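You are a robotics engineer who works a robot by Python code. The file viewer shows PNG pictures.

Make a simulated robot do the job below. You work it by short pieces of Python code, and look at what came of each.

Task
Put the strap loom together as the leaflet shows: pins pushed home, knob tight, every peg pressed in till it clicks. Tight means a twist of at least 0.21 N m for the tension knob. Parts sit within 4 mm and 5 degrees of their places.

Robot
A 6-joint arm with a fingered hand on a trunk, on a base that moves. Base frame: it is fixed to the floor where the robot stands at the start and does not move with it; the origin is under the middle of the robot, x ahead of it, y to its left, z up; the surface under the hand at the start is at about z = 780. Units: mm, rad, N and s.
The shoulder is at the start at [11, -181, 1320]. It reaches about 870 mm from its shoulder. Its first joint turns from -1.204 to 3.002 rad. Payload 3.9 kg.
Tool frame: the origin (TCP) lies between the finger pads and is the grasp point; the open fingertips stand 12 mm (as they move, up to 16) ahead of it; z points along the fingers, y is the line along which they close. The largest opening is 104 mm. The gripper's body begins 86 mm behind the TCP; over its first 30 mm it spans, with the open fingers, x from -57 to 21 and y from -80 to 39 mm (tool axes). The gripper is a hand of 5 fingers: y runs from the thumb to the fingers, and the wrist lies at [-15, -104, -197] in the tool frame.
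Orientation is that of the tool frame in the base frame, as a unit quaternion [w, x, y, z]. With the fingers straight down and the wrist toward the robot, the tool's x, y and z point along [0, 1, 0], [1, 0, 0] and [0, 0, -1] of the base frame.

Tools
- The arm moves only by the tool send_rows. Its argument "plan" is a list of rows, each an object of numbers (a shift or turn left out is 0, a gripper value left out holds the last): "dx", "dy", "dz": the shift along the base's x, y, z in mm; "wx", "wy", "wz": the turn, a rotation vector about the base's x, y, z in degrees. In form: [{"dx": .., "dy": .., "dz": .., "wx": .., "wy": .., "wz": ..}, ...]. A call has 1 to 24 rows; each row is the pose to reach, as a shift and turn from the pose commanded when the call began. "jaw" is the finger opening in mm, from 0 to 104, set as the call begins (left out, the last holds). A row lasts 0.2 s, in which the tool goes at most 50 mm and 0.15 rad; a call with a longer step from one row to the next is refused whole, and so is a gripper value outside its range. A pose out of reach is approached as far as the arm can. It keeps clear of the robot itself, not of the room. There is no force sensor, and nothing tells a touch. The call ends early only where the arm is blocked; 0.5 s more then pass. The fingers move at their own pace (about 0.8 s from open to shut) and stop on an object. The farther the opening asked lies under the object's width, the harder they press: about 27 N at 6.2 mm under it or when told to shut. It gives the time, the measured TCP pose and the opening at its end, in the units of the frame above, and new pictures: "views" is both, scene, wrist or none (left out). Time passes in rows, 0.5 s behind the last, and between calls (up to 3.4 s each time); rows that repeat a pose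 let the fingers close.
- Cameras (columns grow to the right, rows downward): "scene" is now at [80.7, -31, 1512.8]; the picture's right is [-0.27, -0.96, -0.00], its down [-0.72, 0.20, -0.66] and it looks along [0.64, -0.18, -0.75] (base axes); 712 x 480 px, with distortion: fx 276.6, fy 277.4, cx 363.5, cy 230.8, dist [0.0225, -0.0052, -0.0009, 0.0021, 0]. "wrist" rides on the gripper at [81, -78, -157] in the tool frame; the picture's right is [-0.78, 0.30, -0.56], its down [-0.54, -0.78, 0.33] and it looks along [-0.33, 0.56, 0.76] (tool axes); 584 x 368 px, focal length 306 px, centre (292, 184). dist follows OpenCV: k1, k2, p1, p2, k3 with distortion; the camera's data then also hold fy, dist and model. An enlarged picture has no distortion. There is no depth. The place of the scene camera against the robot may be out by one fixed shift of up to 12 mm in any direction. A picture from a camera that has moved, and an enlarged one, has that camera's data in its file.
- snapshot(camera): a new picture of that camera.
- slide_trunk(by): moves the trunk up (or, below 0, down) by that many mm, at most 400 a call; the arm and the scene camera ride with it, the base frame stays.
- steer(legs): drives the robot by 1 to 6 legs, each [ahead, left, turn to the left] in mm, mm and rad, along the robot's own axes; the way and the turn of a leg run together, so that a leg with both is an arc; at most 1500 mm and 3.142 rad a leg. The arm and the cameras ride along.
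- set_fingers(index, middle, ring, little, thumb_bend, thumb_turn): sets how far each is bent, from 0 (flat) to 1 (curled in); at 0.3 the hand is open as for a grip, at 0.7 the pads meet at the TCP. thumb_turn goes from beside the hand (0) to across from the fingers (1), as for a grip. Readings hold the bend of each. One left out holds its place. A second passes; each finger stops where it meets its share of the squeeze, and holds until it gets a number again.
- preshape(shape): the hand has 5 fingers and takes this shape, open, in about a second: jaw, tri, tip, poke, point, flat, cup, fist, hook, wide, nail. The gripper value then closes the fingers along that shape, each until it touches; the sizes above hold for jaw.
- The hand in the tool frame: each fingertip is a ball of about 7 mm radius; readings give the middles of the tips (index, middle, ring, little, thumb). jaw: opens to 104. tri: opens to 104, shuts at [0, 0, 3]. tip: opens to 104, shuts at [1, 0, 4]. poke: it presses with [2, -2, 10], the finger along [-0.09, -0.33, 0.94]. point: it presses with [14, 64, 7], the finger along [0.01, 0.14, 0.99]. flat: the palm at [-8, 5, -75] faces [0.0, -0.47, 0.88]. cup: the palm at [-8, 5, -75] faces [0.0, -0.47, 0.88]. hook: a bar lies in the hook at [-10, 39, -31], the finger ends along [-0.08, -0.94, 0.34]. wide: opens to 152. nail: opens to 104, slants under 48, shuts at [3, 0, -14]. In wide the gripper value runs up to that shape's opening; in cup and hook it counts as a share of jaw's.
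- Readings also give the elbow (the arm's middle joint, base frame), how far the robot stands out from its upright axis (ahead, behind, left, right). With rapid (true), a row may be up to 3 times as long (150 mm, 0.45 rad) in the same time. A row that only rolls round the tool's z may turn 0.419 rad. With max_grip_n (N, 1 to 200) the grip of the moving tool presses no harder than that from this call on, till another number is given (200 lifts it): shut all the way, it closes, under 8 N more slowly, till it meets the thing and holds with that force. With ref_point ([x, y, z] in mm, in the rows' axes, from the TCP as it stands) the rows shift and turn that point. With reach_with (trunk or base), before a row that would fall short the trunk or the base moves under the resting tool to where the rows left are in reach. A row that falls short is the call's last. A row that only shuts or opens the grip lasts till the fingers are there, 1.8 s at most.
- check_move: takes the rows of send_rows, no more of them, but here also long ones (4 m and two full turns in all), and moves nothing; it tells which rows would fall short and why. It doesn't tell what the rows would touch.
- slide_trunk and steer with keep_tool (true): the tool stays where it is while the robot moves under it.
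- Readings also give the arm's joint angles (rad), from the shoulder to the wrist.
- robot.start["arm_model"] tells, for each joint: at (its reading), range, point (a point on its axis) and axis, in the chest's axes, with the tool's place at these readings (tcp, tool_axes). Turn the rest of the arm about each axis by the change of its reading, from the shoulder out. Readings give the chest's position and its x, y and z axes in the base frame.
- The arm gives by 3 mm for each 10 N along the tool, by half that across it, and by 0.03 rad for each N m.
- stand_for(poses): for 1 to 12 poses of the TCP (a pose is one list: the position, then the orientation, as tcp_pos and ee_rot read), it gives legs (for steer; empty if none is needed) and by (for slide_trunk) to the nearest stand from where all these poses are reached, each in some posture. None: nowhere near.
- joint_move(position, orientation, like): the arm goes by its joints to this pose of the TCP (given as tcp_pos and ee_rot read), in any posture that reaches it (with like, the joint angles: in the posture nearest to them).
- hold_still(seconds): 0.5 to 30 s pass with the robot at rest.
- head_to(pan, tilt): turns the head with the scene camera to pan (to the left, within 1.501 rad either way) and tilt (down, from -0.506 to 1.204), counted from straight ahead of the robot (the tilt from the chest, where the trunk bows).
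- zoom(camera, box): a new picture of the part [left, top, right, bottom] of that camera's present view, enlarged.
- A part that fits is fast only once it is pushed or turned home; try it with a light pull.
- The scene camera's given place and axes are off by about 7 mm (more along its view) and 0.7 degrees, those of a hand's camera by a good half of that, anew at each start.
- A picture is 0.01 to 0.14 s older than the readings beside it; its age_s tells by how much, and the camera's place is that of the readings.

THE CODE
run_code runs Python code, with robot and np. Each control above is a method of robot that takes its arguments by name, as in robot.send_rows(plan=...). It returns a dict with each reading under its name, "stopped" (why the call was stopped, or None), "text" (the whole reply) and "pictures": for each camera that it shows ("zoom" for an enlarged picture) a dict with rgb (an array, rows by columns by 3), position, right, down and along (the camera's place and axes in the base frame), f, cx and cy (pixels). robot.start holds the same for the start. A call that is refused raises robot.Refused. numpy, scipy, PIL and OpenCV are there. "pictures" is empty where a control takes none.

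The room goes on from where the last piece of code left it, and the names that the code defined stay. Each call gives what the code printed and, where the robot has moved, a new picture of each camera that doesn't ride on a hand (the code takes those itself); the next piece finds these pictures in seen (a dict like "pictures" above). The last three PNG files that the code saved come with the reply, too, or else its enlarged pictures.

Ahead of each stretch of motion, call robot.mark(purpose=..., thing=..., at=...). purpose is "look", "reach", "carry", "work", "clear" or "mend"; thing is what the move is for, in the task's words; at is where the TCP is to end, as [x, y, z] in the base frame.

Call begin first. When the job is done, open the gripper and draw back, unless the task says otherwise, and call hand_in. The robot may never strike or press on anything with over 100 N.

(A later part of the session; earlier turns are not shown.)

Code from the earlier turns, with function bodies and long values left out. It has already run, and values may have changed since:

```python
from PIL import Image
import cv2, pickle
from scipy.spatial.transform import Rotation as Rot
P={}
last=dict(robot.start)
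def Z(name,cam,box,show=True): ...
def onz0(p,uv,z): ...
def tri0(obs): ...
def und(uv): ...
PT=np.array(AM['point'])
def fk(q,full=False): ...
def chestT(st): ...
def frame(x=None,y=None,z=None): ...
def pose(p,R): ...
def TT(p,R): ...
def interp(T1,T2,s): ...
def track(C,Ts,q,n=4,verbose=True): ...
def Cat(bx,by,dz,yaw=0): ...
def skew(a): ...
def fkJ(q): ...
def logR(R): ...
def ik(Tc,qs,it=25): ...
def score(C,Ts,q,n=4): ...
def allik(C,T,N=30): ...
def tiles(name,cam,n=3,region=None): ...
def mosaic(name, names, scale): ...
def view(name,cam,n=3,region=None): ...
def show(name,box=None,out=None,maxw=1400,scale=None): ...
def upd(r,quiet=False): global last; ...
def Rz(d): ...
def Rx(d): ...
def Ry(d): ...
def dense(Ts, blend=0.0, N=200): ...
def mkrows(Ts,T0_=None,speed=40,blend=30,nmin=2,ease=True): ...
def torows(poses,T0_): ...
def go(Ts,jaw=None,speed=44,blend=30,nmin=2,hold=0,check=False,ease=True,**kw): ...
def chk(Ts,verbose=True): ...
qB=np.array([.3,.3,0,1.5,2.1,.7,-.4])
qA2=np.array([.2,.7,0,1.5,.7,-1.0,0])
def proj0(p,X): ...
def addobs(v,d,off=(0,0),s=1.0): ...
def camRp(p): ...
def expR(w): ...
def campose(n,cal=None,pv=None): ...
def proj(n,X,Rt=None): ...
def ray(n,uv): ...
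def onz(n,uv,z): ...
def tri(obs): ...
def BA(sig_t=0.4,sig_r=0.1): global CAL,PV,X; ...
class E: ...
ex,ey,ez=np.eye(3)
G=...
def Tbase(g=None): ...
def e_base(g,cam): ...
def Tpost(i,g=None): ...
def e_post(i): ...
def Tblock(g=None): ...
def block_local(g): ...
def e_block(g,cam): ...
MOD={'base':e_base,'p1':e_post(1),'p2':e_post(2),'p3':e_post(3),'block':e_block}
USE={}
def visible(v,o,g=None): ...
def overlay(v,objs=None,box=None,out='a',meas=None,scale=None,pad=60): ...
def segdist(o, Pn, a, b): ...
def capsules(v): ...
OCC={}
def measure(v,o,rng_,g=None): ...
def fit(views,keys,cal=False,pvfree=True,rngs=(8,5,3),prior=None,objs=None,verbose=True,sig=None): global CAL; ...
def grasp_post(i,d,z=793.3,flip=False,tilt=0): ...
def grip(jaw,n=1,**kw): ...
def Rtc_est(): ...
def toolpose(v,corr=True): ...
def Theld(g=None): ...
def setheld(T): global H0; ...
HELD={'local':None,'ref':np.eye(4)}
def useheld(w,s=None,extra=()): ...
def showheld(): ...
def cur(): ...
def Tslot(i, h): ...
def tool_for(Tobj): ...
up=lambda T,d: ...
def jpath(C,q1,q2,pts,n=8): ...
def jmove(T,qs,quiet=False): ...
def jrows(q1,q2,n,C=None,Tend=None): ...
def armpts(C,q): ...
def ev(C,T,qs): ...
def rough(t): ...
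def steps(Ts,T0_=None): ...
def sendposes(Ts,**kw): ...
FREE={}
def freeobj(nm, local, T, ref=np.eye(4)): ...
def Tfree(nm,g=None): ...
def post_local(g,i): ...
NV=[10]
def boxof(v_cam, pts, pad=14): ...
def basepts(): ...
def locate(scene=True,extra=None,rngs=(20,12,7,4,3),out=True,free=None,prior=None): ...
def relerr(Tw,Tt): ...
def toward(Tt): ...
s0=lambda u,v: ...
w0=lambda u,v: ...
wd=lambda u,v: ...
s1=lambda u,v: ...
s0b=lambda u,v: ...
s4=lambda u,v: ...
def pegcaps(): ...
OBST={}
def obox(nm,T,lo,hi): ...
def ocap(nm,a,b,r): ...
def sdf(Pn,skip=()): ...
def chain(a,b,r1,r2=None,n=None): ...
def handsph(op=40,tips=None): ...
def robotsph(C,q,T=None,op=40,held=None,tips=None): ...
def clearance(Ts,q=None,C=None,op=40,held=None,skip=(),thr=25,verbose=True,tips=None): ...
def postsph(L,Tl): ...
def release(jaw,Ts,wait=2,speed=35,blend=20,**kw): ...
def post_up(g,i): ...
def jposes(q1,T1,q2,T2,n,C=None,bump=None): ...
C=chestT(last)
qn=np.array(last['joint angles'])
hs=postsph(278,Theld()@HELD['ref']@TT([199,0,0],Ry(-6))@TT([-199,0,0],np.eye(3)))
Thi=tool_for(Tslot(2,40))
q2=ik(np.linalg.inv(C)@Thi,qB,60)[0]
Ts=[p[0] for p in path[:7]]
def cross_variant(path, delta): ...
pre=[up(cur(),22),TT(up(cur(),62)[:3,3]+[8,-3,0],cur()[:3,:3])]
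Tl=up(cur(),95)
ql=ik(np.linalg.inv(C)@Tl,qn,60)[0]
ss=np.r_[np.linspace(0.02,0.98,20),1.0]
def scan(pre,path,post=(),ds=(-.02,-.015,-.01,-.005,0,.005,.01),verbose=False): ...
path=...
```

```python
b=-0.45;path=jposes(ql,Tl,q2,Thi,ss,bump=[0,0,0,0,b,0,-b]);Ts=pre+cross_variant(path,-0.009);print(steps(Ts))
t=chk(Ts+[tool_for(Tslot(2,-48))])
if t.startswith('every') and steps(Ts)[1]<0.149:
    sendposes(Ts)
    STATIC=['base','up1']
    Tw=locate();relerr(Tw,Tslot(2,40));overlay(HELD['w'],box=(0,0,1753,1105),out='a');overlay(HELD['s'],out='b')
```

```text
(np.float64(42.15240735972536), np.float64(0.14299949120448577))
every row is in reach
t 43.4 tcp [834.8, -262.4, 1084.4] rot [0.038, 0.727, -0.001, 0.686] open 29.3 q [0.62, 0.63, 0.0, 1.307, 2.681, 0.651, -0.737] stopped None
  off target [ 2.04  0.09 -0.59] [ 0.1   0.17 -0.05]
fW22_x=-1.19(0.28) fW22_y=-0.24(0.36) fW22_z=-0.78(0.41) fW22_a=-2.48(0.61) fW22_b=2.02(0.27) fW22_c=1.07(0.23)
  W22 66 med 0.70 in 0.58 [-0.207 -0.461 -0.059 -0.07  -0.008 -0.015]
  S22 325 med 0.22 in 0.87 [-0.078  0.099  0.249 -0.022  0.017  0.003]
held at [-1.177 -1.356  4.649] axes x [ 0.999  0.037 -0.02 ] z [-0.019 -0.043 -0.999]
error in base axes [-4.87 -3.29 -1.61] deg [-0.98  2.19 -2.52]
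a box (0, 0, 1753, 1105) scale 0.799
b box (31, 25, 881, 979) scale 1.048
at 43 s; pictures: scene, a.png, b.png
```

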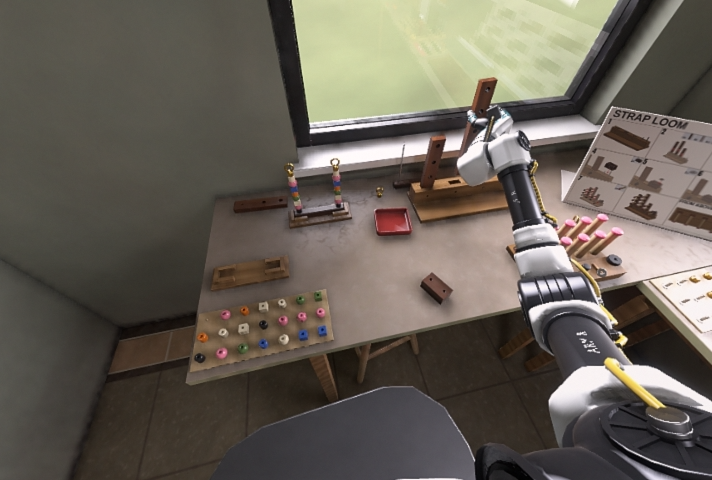

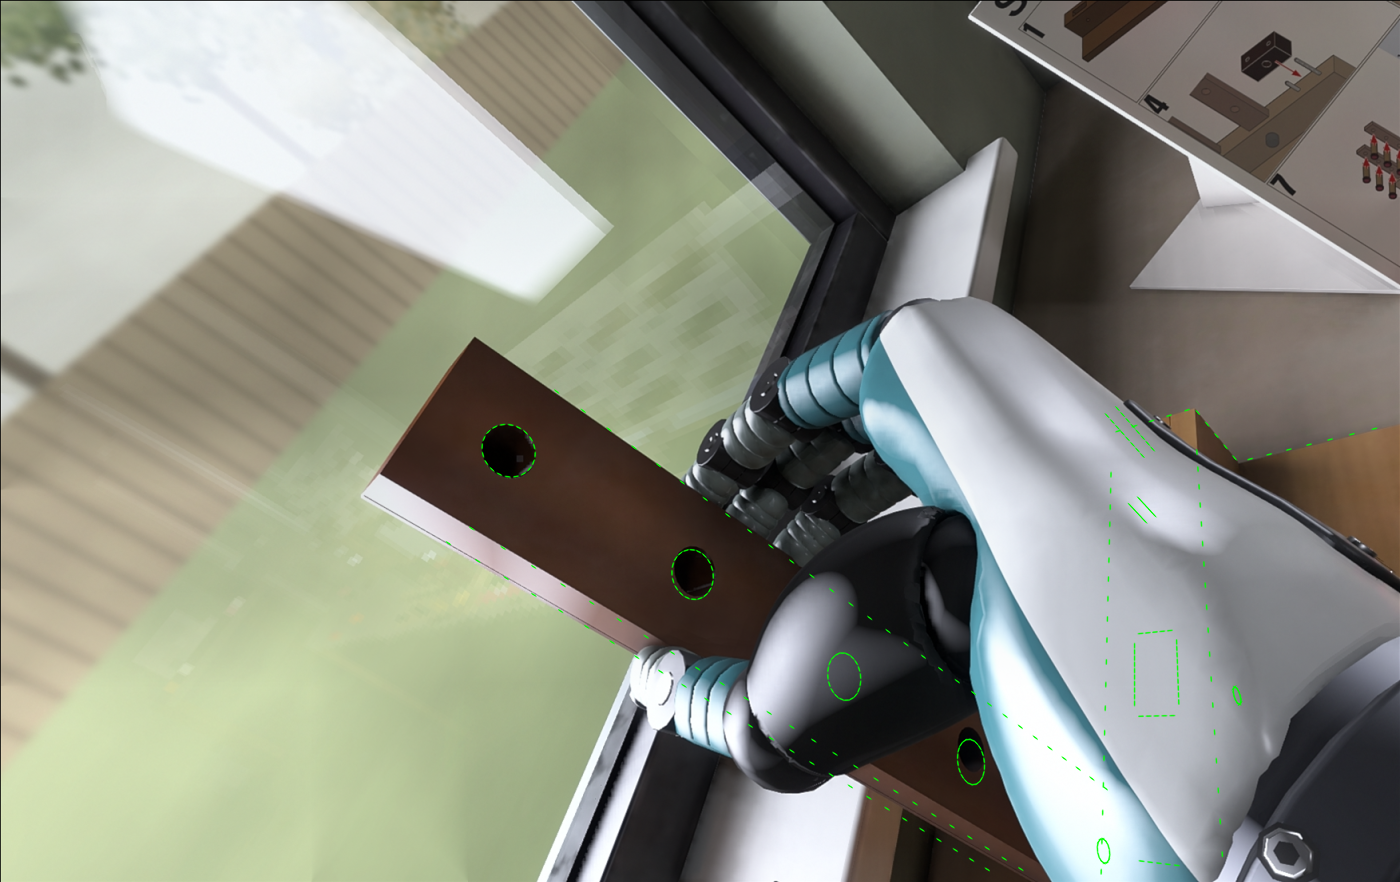

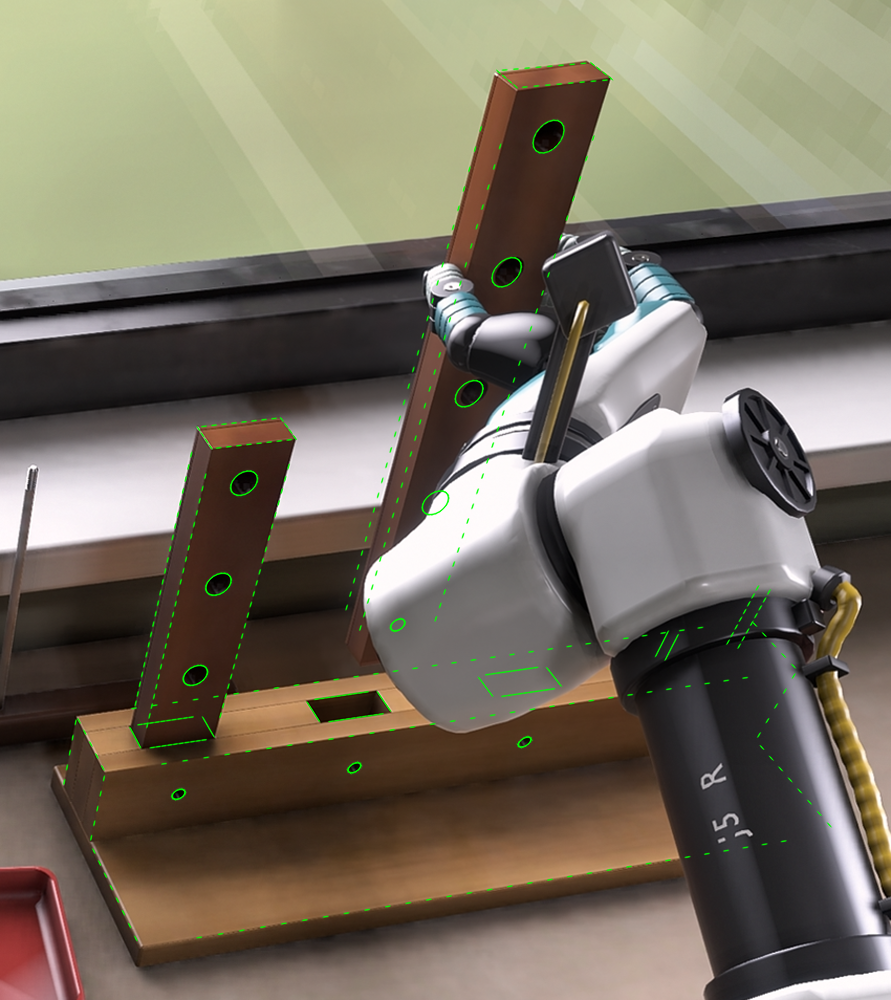

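```python
def fitscore(vs,nm):
    tot=0
    for v in vs:
        m=measure(v,nm,3)
        if m is None: continue
        idx,uv,nn,w=m;R,t=campose(v);r=((proj(v,MOD[nm](G,t)[0][idx])-uv)*nn).sum(1);tot+=(w*np.exp(-0.5*(r/0.8)**2)).sum()
    return tot
def multifit(vs,nm,starts,free='xyzabc',prior=None,rngs=(10,6,3)):
    ks=FREE[nm][2];kk=[k for k in ks if k[-1] in free];best=None
    for s in starts:
        G.update(zip(ks,map(float,s)))
        try: fit(vs,kk,pvfree=False,rngs=rngs,objs=[nm],verbose=False,prior=prior and {nm+'_'+k:(0,v) for k,v in prior.items()})
        except Exception as e: continue
        sc=fitscore(vs,nm)
        if best is None or sc>best[0]: best=(sc,[G[k] for k in ks])
    G.update(zip(ks,best[1]));return best
STARTS=[(0,0,0,0,b,c) for b in(0,-2.5,2.5) for c in(0,-2.5,2.5)]
def refit(free='xyzabc',prior=None,starts=None,out=True):
    w,s,nm=HELD['w'],HELD['s'],HELD['nm'];vs=[v for v in(w,s) if v in P and v in USE]
    if any(o in USE[w] for o in STATIC):
        try: fit(vs,[],objs=STATIC,rngs=(5,3),verbose=False)
        except Exception as e: print('static fit failed',e)
    b=multifit(vs,nm,starts or STARTS,free,prior);print('score %.0f'%b[0])
    fit(vs,[k for k in FREE[nm][2] if k[-1] in free],rngs=(4,3),verbose=out,prior=prior and {nm+'_'+k:(0,v) for k,v in prior.items()})
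    Tw=Tfree(nm);setheld(np.linalg.inv(toolpose(w))@Tw@np.linalg.inv(HELD['ref']));HELD['T']=Tw;showheld();return Tw
def locate(scene=True,extra=None,free='xyzabc',prior=None,starts=None,out=True):
    NV[0]+=1;w,s=f'W{NV[0]}',f'S{NV[0]}';nm='f'+w;extra=STATIC if extra is None else extra
    view(w,'wrist',3);freeobj(nm,HELD['local'],toolpose(w)@Theld(),HELD['ref']);USE[w]=[nm]+extra
    if scene:
        view(s,'scene',6,boxof('scene',np.r_[MOD[nm](G,np.zeros(3))[0],basepts()]));USE[s]=[nm]+extra;OCC[s]=pegcaps()
    HELD.update(w=w,s=s,nm=nm);return refit(free,prior,starts,out)
Tw=refit(starts=[(0,0,0,0,b,c) for b in(0,2.5,5) for c in(0,2,4)]);relerr(Tw,Tslot(2,40));overlay(HELD['w'],box=(400,300,1400,1105),out='a');overlay(HELD['s'],out='b')
```

```text
score 132
fW22_x=-0.57(0.24) fW22_y=-0.38(0.29) fW22_z=0.08(0.34) fW22_a=0.50(0.29) fW22_b=1.42(0.12) fW22_c=2.56(0.07)
  W22 94 med 0.18 in 0.85 [-0.125 -0.401  0.144 -0.08  -0.005 -0.022]
  S22 331 med 0.18 in 0.95 [-0.035  0.033  0.147 -0.014  0.009 -0.002]
held at [-0.829 -1.15   3.695] axes x [ 1.     0.01  -0.031] z [-0.031  0.009 -1.   ]
error in base axes [-3.56 -8.78 -0.9 ] deg [-2.47  1.6   0.46]
a box (400, 300, 1400, 1105) scale 1.242
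b box (31, 23, 881, 979) scale 1.046
at 43 s; pictures: a.png, b.png
```

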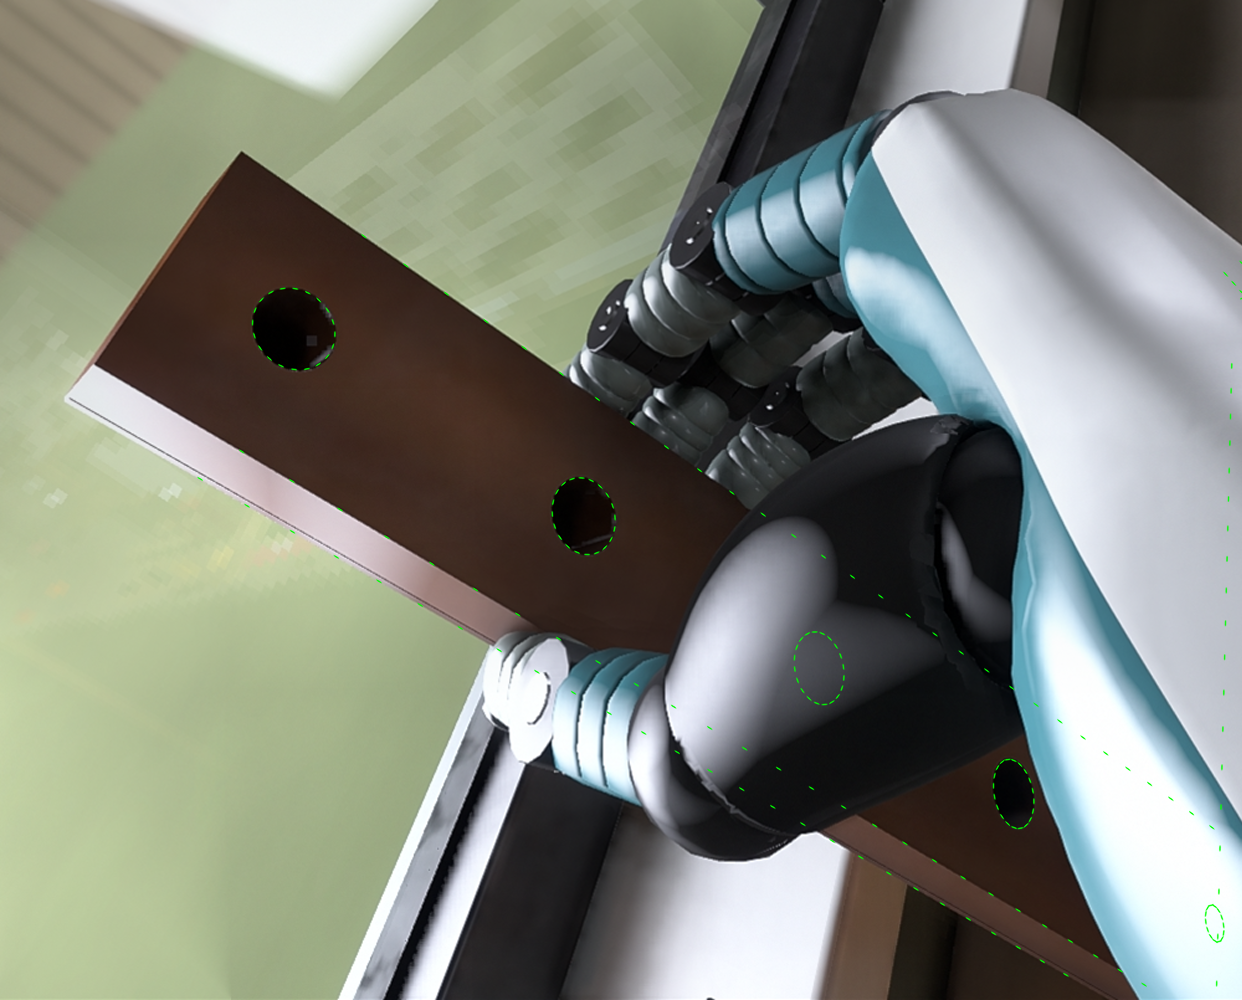

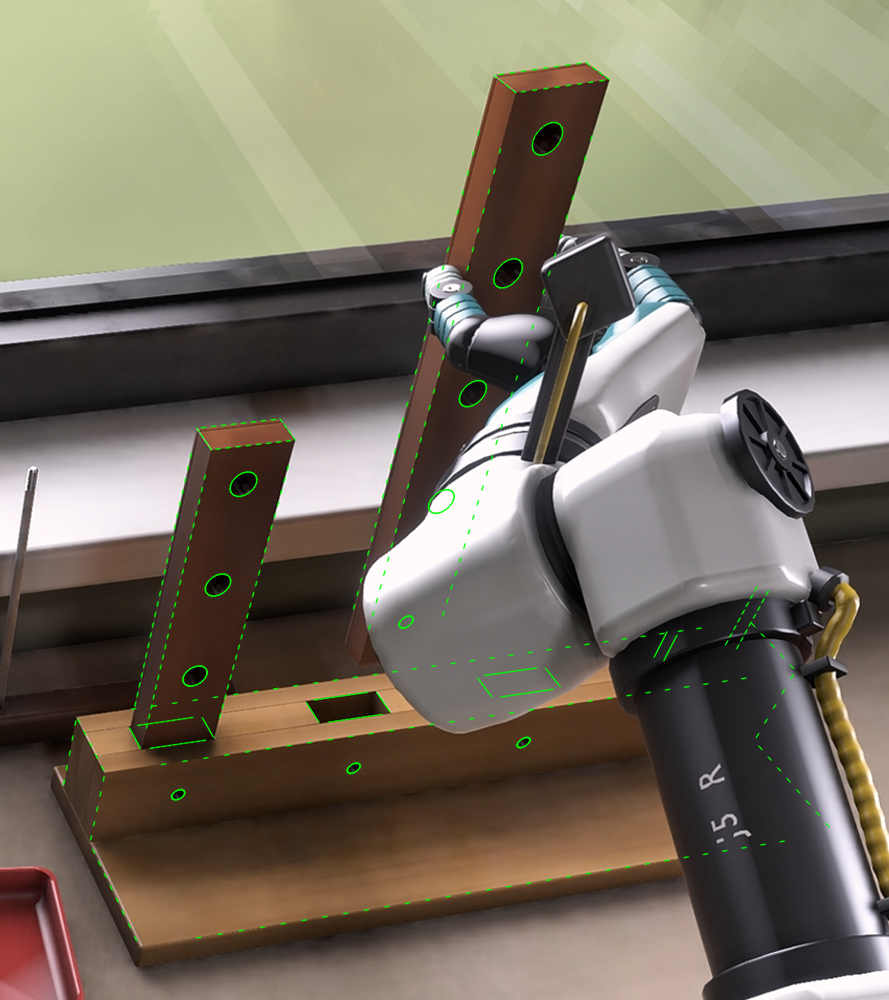

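```python
go(toward(Tslot(2,5)),speed=16)
Tw=locate();relerr(Tw,Tslot(2,5));overlay(HELD['s'],out='b')
```

```text
t 44.6 tcp [832.8, -261.3, 1050.9] rot [0.026, 0.717, -0.018, 0.696] open 29.4 q [0.59, 0.595, 0.0, 1.267, 2.574, 0.616, -0.593] stopped None
  off target [-0.21 -0.16  1.21] [-0.24  0.15 -0.06]
score 124
fW23_x=0.05(0.24) fW23_y=0.24(0.26) fW23_z=0.31(0.32) fW23_a=0.04(0.26) fW23_b=-0.75(0.11) fW23_c=0.50(0.06)
  W23 100 med 0.21 in 0.92 [-0.067 -0.212 -0.481  0.016 -0.015  0.045]
  S23 313 med 0.20 in 0.93 [-0.132 -0.005  0.229 -0.023  0.013  0.001]
held at [-0.31  -1.511  3.369] axes x [ 0.999  0.001 -0.044] z [-0.044  0.009 -0.999]
error in base axes [ 1.71 -1.88  1.08] deg [-0.71 -0.61 -0.01]
b box (31, 21, 881, 891) scale 1.149
at 45 s; pictures: scene, b.png
```

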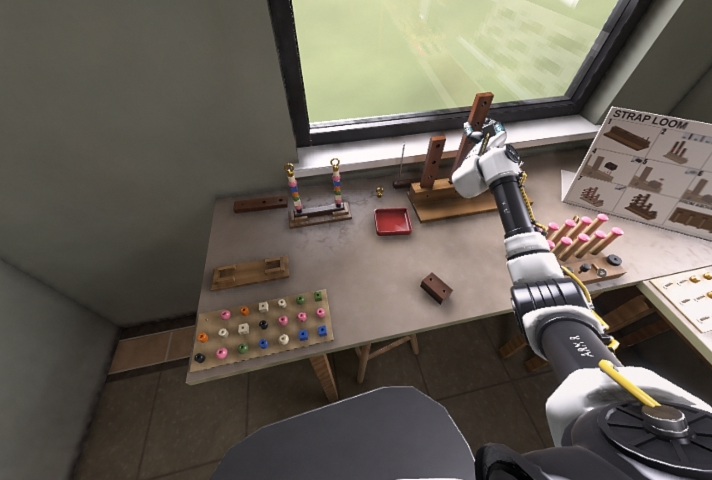

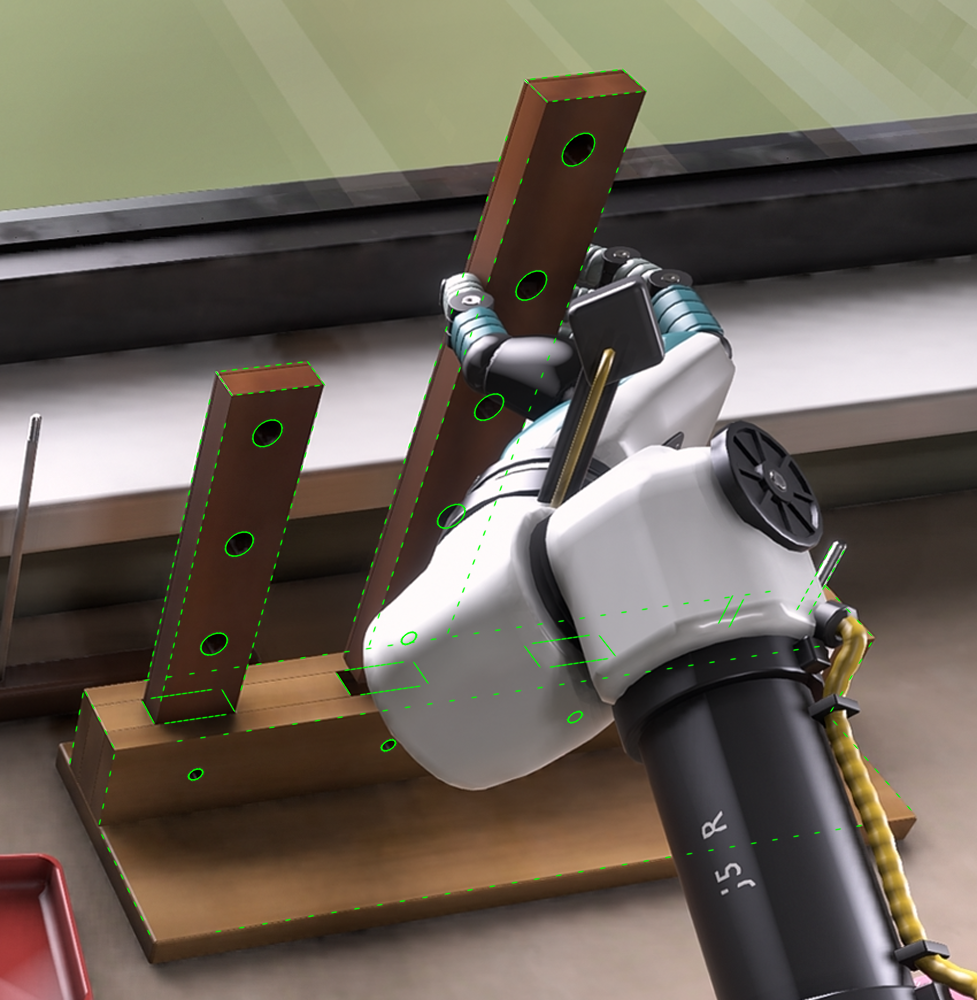

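```python
Tw=locate(starts=[(0,0,0,0,0,0)]);d,r_=relerr(Tw,Tslot(2,5))
sendposes([toward(Tslot(2,h)) for h in(4,2,0,-3,-7,-12)])
Tw=locate();relerr(Tw,Tslot(2,-12));overlay(HELD['s'],out='b')
```

```text
score 124
fW24_x=-0.48(0.25) fW24_y=-0.13(0.26) fW24_z=0.01(0.32) fW24_a=0.03(0.26) fW24_b=-0.00(0.11) fW24_c=-0.01(0.06)
  W24 100 med 0.22 in 0.92 [-0.068 -0.214 -0.48   0.016 -0.015  0.045]
  S24 312 med 0.21 in 0.93 [-0.13  -0.007  0.229 -0.023  0.014  0.002]
held at [-0.314 -1.509  3.374] axes x [ 0.999  0.001 -0.044] z [-0.044  0.009 -0.999]
error in base axes [ 1.7  -1.88  1.08] deg [-0.71 -0.6  -0.01]
t 46.2 tcp [833.7, -263.8, 1034.2] rot [0.023, 0.721, -0.021, 0.692] open 29.3 q [0.585, 0.583, 0.0, 1.232, 2.541, 0.592, -0.56] stopped None
  off target [-0.92 -0.02 -0.54] [-0.3  -0.22  0.04]
score 117
fW25_x=0.40(0.25) fW25_y=-0.99(0.26) fW25_z=-0.17(0.31) fW25_a=0.10(0.25) fW25_b=0.06(0.11) fW25_c=-0.61(0.06)
  W25 121 med 0.16 in 0.88 [-0.017 -0.743  0.392 -0.014 -0.077 -0.008]
  S25 320 med 0.26 in 0.93 [ 0.23  -0.259 -0.099 -0.012  0.009 -0.003]
held at [-0.43  -1.282  3.471] axes x [ 0.999  0.012 -0.042] z [-0.043  0.011 -0.999]
error in base axes [-0.14  0.12  0.34] deg [ 0.31 -0.17  0.12]
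b box (31, 21, 881, 850) scale 1.206
at 46 s; pictures: scene, b.png
```

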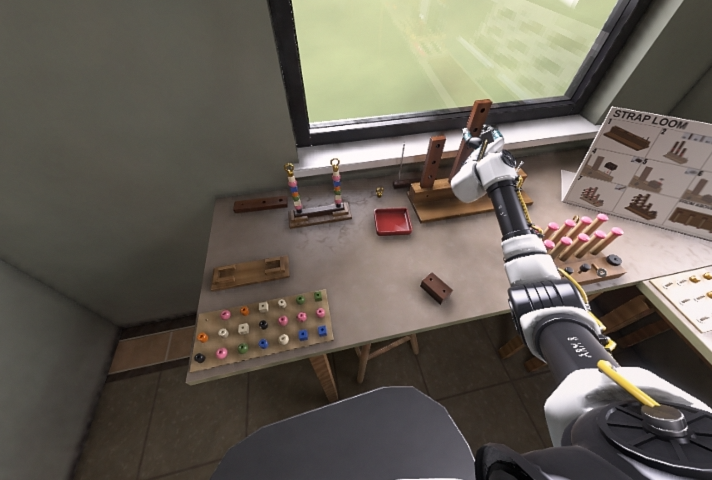

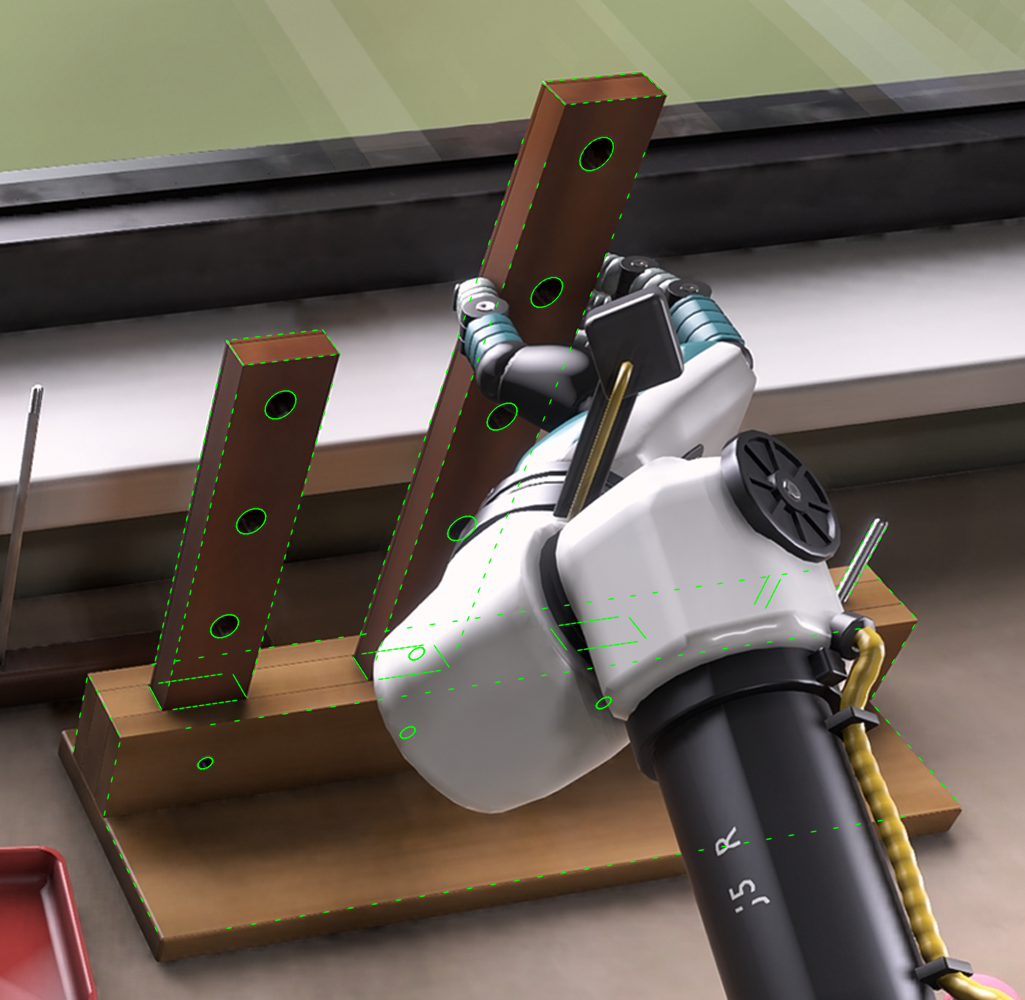

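```python
robot.mark(purpose='work',thing='four-hole upright',at=toward(Tslot(2,-48))[:3,3].round(0).tolist())
sendposes([toward(Tslot(2,h)) for h in(-18,-28,-38,-46,-50.5)])
Tw=locate(starts=[(0,0,0,0,0,0),(-2,0,0,0,0,0)]);relerr(Tw,Tslot(2,-48))
view('Sp3','scene',6,(200,140,400,260));show('Sp3',out='a')
Z('b','scene',[0,150,356,480])
```

```text
t 47.4 tcp [832.1, -261.1, 996.5] rot [0.024, 0.723, -0.019, 0.69] open 29.3 q [0.581, 0.539, 0.0, 1.152, 2.403, 0.538, -0.447] stopped None
  off target [-0.12 -0.41  2.83] [0.13 0.26 0.14]
score 144
fW26_x=-0.15(0.23) fW26_y=-0.08(0.21) fW26_z=-0.07(0.27) fW26_a=-0.10(0.26) fW26_b=-0.38(0.11) fW26_c=0.21(0.06)
  W26 125 med 0.23 in 0.91 [ 0.079 -0.281 -0.271  0.074 -0.046  0.043]
  S26 352 med 0.24 in 0.92 [ 0.145 -0.29  -0.075 -0.018  0.009  0.019]
held at [-0.314 -1.343  3.367] axes x [ 0.999  0.007 -0.049] z [-0.049  0.009 -0.999]
error in base axes [ 0.12 -0.03 -0.36] deg [-0.09 -0.07  0.05]
at 47 s; pictures: scene, a.png, b.png
```

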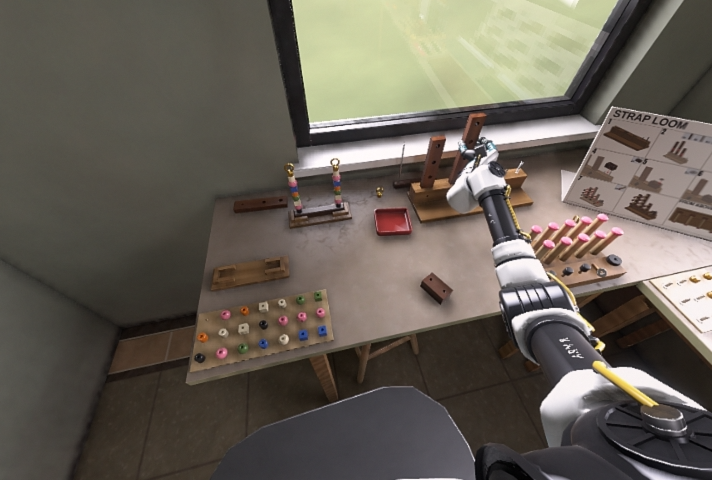

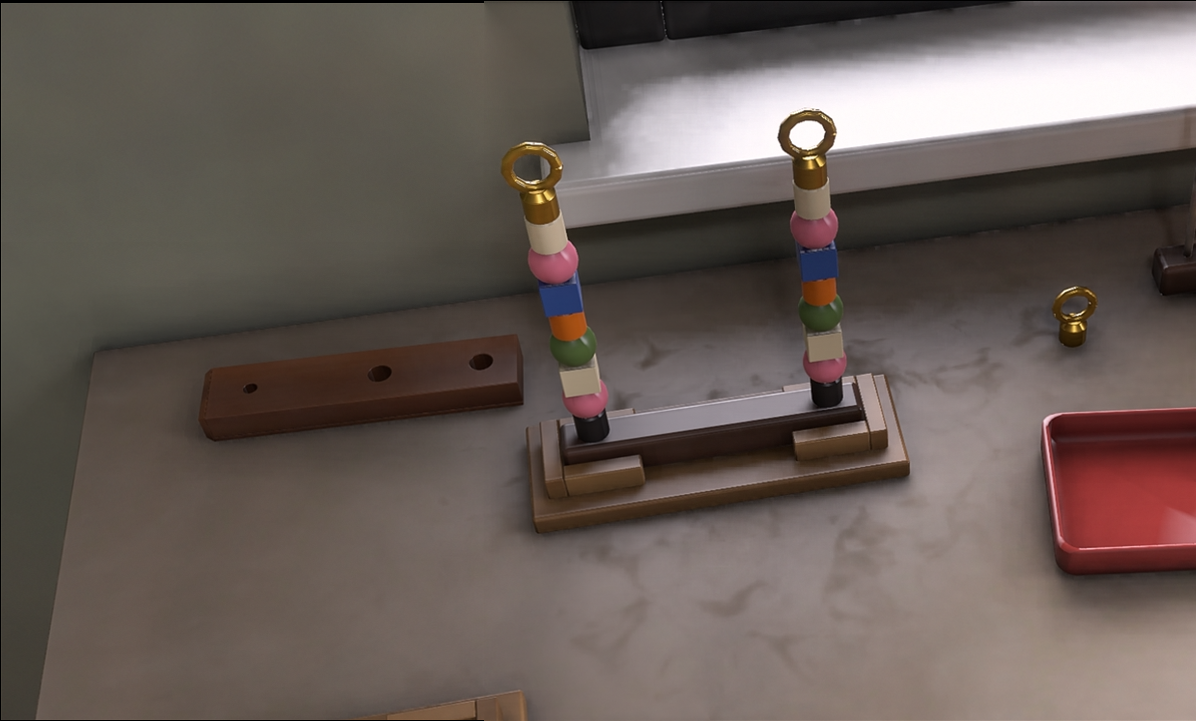

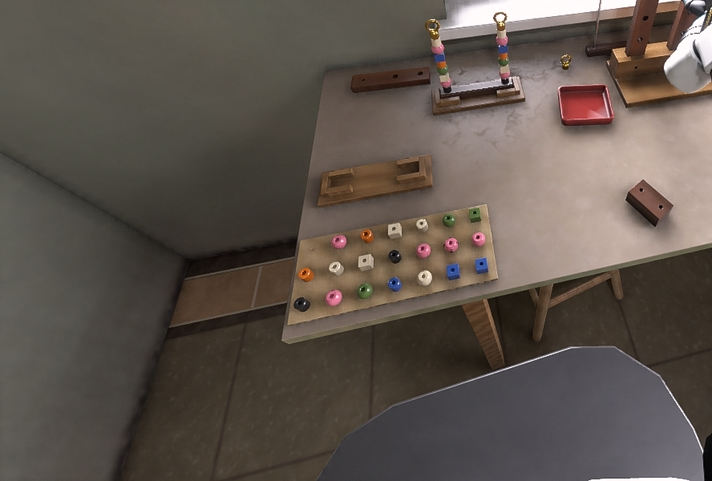

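```python
def ovrobot(v,out,box=None,tips=None):
    p=P[v];st=p['state'];C=chestT(st);q=np.array(st['joint angles']);T=TT(p['tcp'],p['R']);q=ik(np.linalg.inv(C)@T,q)[0]
    im=p['rgb'].copy();R,t=campose(v);m=np.zeros(im.shape[:2],np.uint8)
    a=np.linspace(0,2*np.pi,40)
    for part,Sx in robotsph(C,q,T,tips=st['fingertips']).items():
        for s in Sx:
            d=s[:3]-t;D=np.linalg.norm(d);d/=D
            if d@R[:,2]<0.3: continue
            e1=np.cross(d,ez);e1/=np.linalg.norm(e1);e2=np.cross(d,e1);uv=proj(v,s[:3]+s[3]*(np.outer(np.cos(a),e1)+np.outer(np.sin(a),e2)))
            cv2.fillPoly(m,[uv.astype(np.int32)],255)
    cs,_=cv2.findContours(m,cv2.RETR_LIST,cv2.CHAIN_APPROX_NONE);cv2.drawContours(im,cs,-1,(0,255,0),2)
    if box: im=im[box[1]:box[3],box[0]:box[2]]
    s=min(1,1100/im.shape[1]);Image.fromarray(cv2.resize(im,None,fx=s,fy=s,interpolation=cv2.INTER_AREA)).save(out+'.png')
ovrobot('S0','a',(2100,300,3428,1300));ovrobot('S25','b');ovrobot('S4','c',(500,300,1600,1400))
print('ringL',tri([('Sp3',(532,143)),('S4',(300+272,300+2))]),'ringR',tri([('Sp3',(807,110)),s1(119,98),s0b(84,116)]))
print('wall',[onz('Sp3',uv,780.7).round(0) for uv in[(97,351),(400,312),(1100,218),(40,715)]])
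z=Z('zz','scene',[0,150,356,480],False)
print('floor',[onz('zz',uv,0).round(0) for uv in[(185,258),(120,475),(500,368),(540,340),(618,298)]], 'table',onz('zz',(283,341),780),onz('zz',(600,265),780))
print(last['stands out'],last['robot x, y, heading'])
```

```text
ringL (array([ 854.378,  250.928, 1005.743]), [0.07, 0.07]) ringR (array([866.376, 128.103, 991.47 ]), [0.63, 0.37, 0.26])
wall [array([1037.,  520.,  781.]), array([1026.,  352.,  781.]), array([1003.,  -74.,  781.]), array([781., 533., 781.])]
floor [array([1098., 1282.,    0.]), array([ 499., 1295.,    0.]), array([467., 279.,   0.]), array([508., 140.,   0.]), array([ 559., -149.,    0.])] table [460.536 550.347 780.   ] [440.866  65.647 780.   ]
[708.0, 318.0, 284.0, 588.0] [137.6, 262.2, 0.0]
at 47 s; pictures: a.png, b.png, c.png
```

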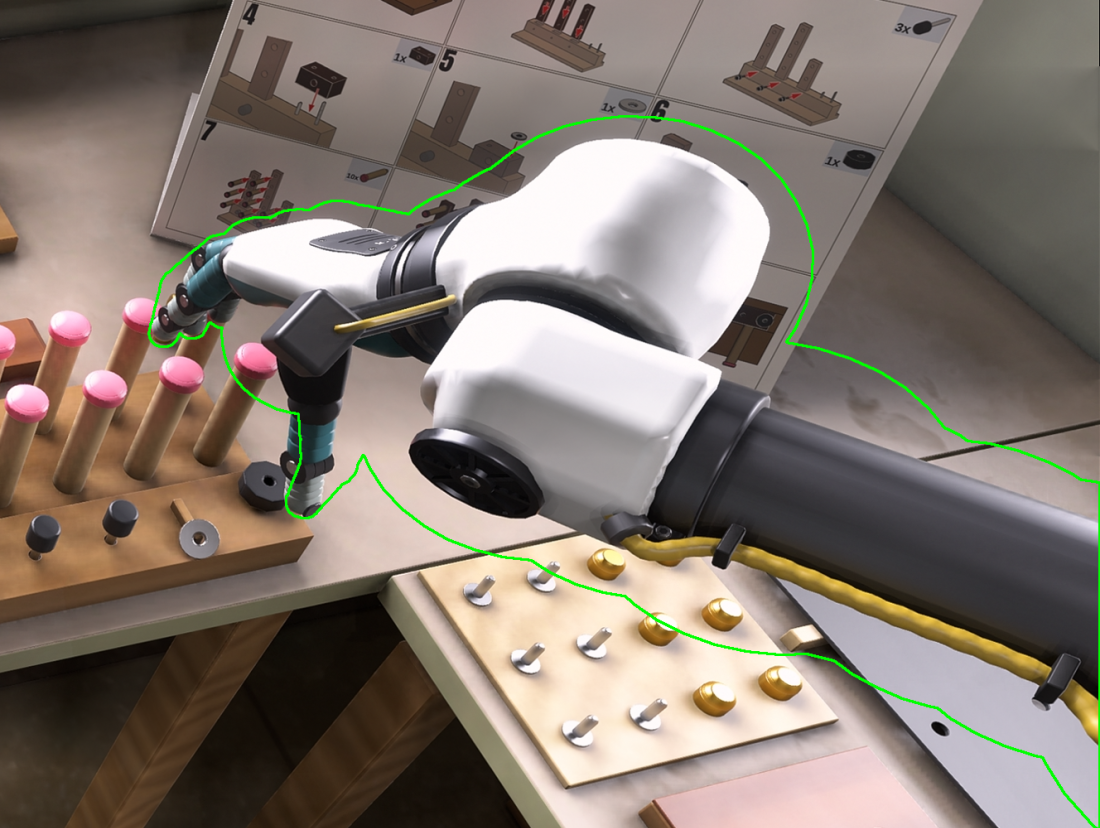

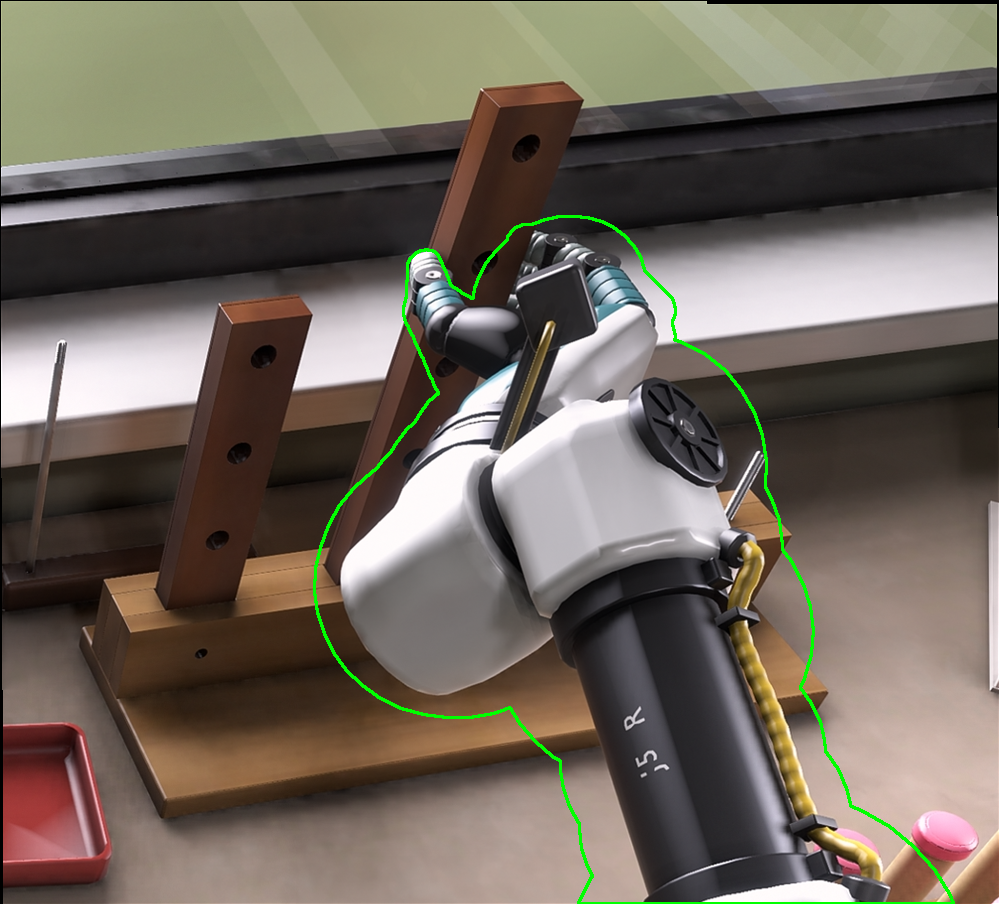

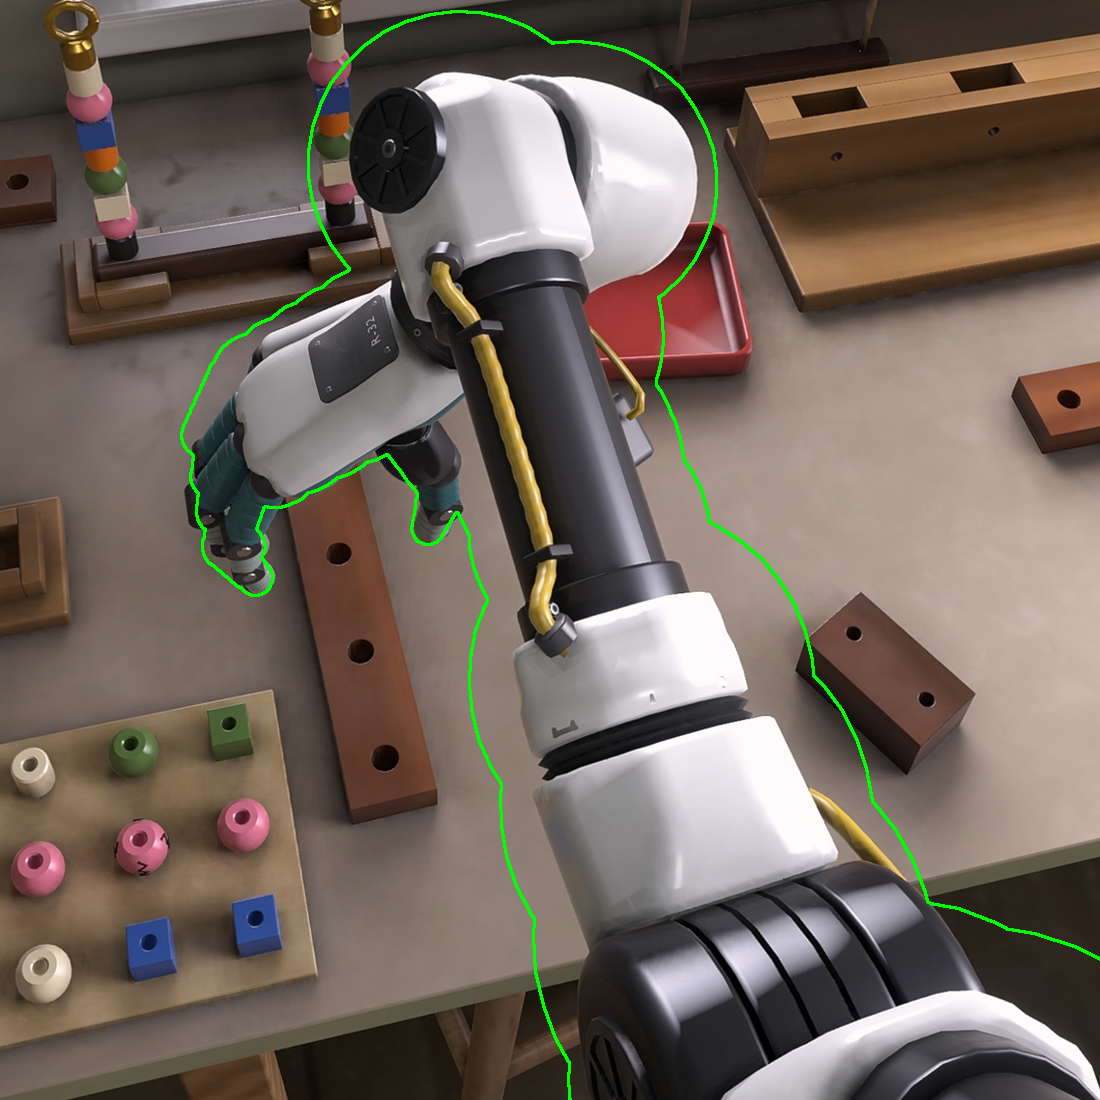

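```python
def handsph(op=40,tips=None):
    h=op/2+7;tips=np.array(tips if tips is not None else [[6,h,3.5],[-11,h,4],[-28,h,0],[-43,h+2,-12],[0,-h,3]],float);S_=[]
    for t,kn in zip(tips[:4],[(10,40,-72),(-8,42,-74),(-26,40,-76),(-44,34,-80)]):
        mid=np.array([(t[0]+kn[0])/2,max(t[1],30)*0.45+34,(t[2]+kn[2])/2+2]);S_+=[chain(t,mid,7.5,10),chain(mid,kn,10,11)]
    mid=np.array([0,min(tips[4][1],-20)*0.6-26,-32]);S_+=[chain(tips[4],mid,7.5,11),chain(mid,(0,-40,-85),12,21)]
    for x in(-38,-16,4): S_.append(chain((x,24,-84),(x*0.7-5,-35,-118),18,24))
    S_+=[chain((-15,-52,-128),(-15,-104,-197),34,45),chain((84,-80,-162),(84,-83,-168),22),chain((70,-84,-170),(10,-90,-175),10)]
    return np.concatenate(S_)
def robotsph(C,q,T=None,op=40,held=None,tips=None):
    T=C@fk(q) if T is None else T;H=handsph(op,tips);H=np.c_[H[:,:3]@T[:3,:3].T+T[:3,3],H[:,3]]
    el,fe,wr=armpts(C,q);sh=(C@[*PT[1],1])[:3];d=(fe-el);d/=np.linalg.norm(d)
    A=np.concatenate([chain(wr,fe,45,42),chain(fe,fe-d*45,42,40),chain(fe-d*45,fe-d*190,31),chain(fe-d*190,el,42,50),chain(el,sh,52)])
    out={'hand':H,'arm':A}
    if held is not None: out['held']=np.c_[held[:,:3]@T[:3,:3].T+T[:3,3],held[:,3]]
    return out
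def Cat(bx,by,dz,yaw=0):
    d=-dz;pit=0.0046+0.00021*d+2.5e-6*d*d;R=Rot.from_euler('z',yaw).as_matrix()
    return TT(np.array([bx,by,1319+dz*1.02])+R@np.array([-27+0.025*d+0.0011*d*d,-1.5,0]),R@Ry(np.degrees(pit)))
obox('wall',TT([1031,0,0],Rz(-3)),[0,-1200,0],[200,1300,2000]);obox('sill',TT([990,0,0],Rz(-3)),[0,-760,815],[200,262,850])
ocap('beadL',[866,255,790],[854,251,992],15);del OBST['post2'];obox('post2',Tslot(2,-48),[0,-20,-9],[278,20,9])
Tg3=grasp_post(3,82,z=G['zt']+13.2,flip=True);print(Tg3)
print(robot.stand_for(poses=[pose(Tg3[:3,3],Tg3[:3,:3]),pose(up(Tg3,70)[:3,3],Tg3[:3,:3])])['text'])
for st in [(150,480,-250,0.5),(170,520,-250,0.4),(180,560,-250,0.3),(180,560,-300,0.2),(150,520,-320,0.3),(190,540,-200,0.5)]:
    Cc=Cat(*st);print(st,ev(Cc,Tg3,qA2));print('     ',ev(Cc,up(Tg3,70),qA2));clearance([Tg3,up(Tg3,70)],q=qA2,C=Cc,op=60,thr=45)
```

```text
[[  0.091   0.996   0.    958.328]
 [  0.996  -0.091   0.    373.432]
 [  0.      0.     -1.    793.952]
 [  0.      0.      0.      1.   ]]
legs: [[150.0, 300.0, 0.0]]
by: -200.0
(150, 480, -250, 0.5) [0.93, 0.48, 1.33, 0.14, -1.48, 0.41] e0 sv0.43 elbow [574. 335. 856.] fore [839. 426. 976.] wrist [853. 368. 991.]
      [1.06, 0.49, 1.35, 0.13, -1.62, 0.37] e0 sv0.42 elbow [596. 343. 887.] fore [ 841.  427. 1048.] wrist [ 853.  368. 1061.]
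ikerr 0.0 q end [ 1.06  0.49  1.35  0.13 -1.62  0.37] min [ 0.93  0.48  1.33  0.13 -1.62  0.37] max [ 1.06  0.49  1.35  0.14 -1.48  0.41] 
  close: {('hand', 'table'): (2, 0), ('hand', 'wall'): (31, 0), ('hand', 'post3'): (10, 0), ('arm', 'table'): (23, 0), ('arm', 'beadboard'): (-5, 0)}
(170, 520, -250, 0.4) [0.93, 0.41, 1.37, 0.13, -1.5, 0.34] e0 sv0.46 elbow [576. 354. 849.] fore [842. 427. 979.] wrist [853. 368. 991.]
      [1.06, 0.42, 1.39, 0.12, -1.64, 0.31] e0 sv0.44 elbow [599. 361. 880.] fore [ 843.  428. 1050.] wrist [ 853.  368. 1061.]
ikerr 0.1 q end [ 1.06  0.42  1.39  0.12 -1.64  0.31] min [ 0.93  0.41  1.37  0.12 -1.64  0.31] max [ 1.06  0.42  1.39  0.13 -1.5   0.34] 
  close: {('hand', 'table'): (2, 0), ('hand', 'wall'): (31, 0), ('hand', 'post3'): (10, 0), ('arm', 'table'): (16, 0), ('arm', 'beadboard'): (-12, 0)}
(180, 560, -250, 0.3) [0.97, 0.34, 1.33, 0.11, -1.48, 0.26] e0 sv0.47 elbow [575. 379. 852.] fore [846. 429. 982.] wrist [853. 368. 991.]
      [1.1, 0.35, 1.36, 0.11, -1.63, 0.23] e0 sv0.46 elbow [598. 384. 884.] fore [ 847.  429. 1053.] wrist [ 853.  368. 1061.]
ikerr 0.1 q end [ 1.1   0.35  1.36  0.11 -1.63  0.23] min [ 0.97  0.34  1.33  0.11 -1.63  0.23] max [ 1.1   0.35  1.36  0.11 -1.48  0.26] 
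  close: {('hand', 'table'): (2, 0), ('hand', 'wall'): (31, 0), ('hand', 'post3'): (10, 0), ('arm', 'table'): (19, 0), ('arm', 'beadboard'): (-9, 0)}
(180, 560, -300, 0.2) [1.14, 0.21, 1.43, 0.03, -1.64, 0.2] e0 sv0.51 elbow [601. 393. 810.] fore [849. 429. 984.] wrist [853. 368. 991.]
      [1.28, 0.21, 1.41, 0.02, -1.77, 0.17] e0 sv0.49 elbow [626. 399. 851.] fore [ 850.  429. 1055.] wrist [ 853.  368. 1061.]
ikerr 0.1 q end [ 1.28  0.21  1.41  0.02 -1.77  0.17] min [ 1.14  0.21  1.41  0.02 -1.77  0.17] max [ 1.28  0.21  1.43  0.03 -1.64  0.2 ] 
  close: {('hand', 'table'): (2, 0), ('hand', 'wall'): (31, 0), ('hand', 'post3'): (10, 0), ('arm', 'table'): (-22, 0), ('arm', 'beadboard'): (-41, 0)}
(150, 520, -320, 0.3) [1.2, 0.29, 1.43, 0.05, -1.68, 0.25] e0 sv0.48 elbow [607. 376. 801.] fore [846. 429. 982.] wrist [853. 368. 991.]
      [1.36, 0.28, 1.39, 0.03, -1.8, 0.21] e0 sv0.46 elbow [631. 386. 844.] fore [ 848.  429. 1053.] wrist [ 853.  368. 1061.]
ikerr 0.1 q end [ 1.36  0.28  1.39  0.03 -1.8   0.21] min [ 1.2   0.28  1.39  0.03 -1.8   0.21] max [ 1.36  0.29  1.43  0.05 -1.68  0.25] 
  close: {('hand', 'table'): (2, 0), ('hand', 'wall'): (31, 0), ('hand', 'post3'): (10, 0), ('arm', 'table'): (-32, 0), ('arm', 'beadboard'): (-42, 0)}
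(190, 540, -200, 0.5) [0.66, 0.6, 1.39, 0.26, -1.36, 0.46] e0 sv0.42 elbow [561. 327. 889.] fore [836. 425. 975.] wrist [853. 368. 991.]
      [0.77, 0.63, 1.46, 0.3, -1.53, 0.44] e0 sv0.38 elbow [581. 327. 912.] fore [ 837.  426. 1045.] wrist [ 853.  368. 1061.]
ikerr 0.0 q end [ 0.77  0.63  1.46  0.29 -1.53  0.44] min [ 0.66  0.6   1.39  0.26 -1.53  0.44] max [ 0.77  0.63  1.46  0.29 -1.36  0.46] 
  close: {('hand', 'table'): (2, 0), ('hand', 'wall'): (31, 0), ('hand', 'post3'): (10, 0), ('arm', 'beadboard'): (28, 0)}
at 47 s; pictures: scene
```

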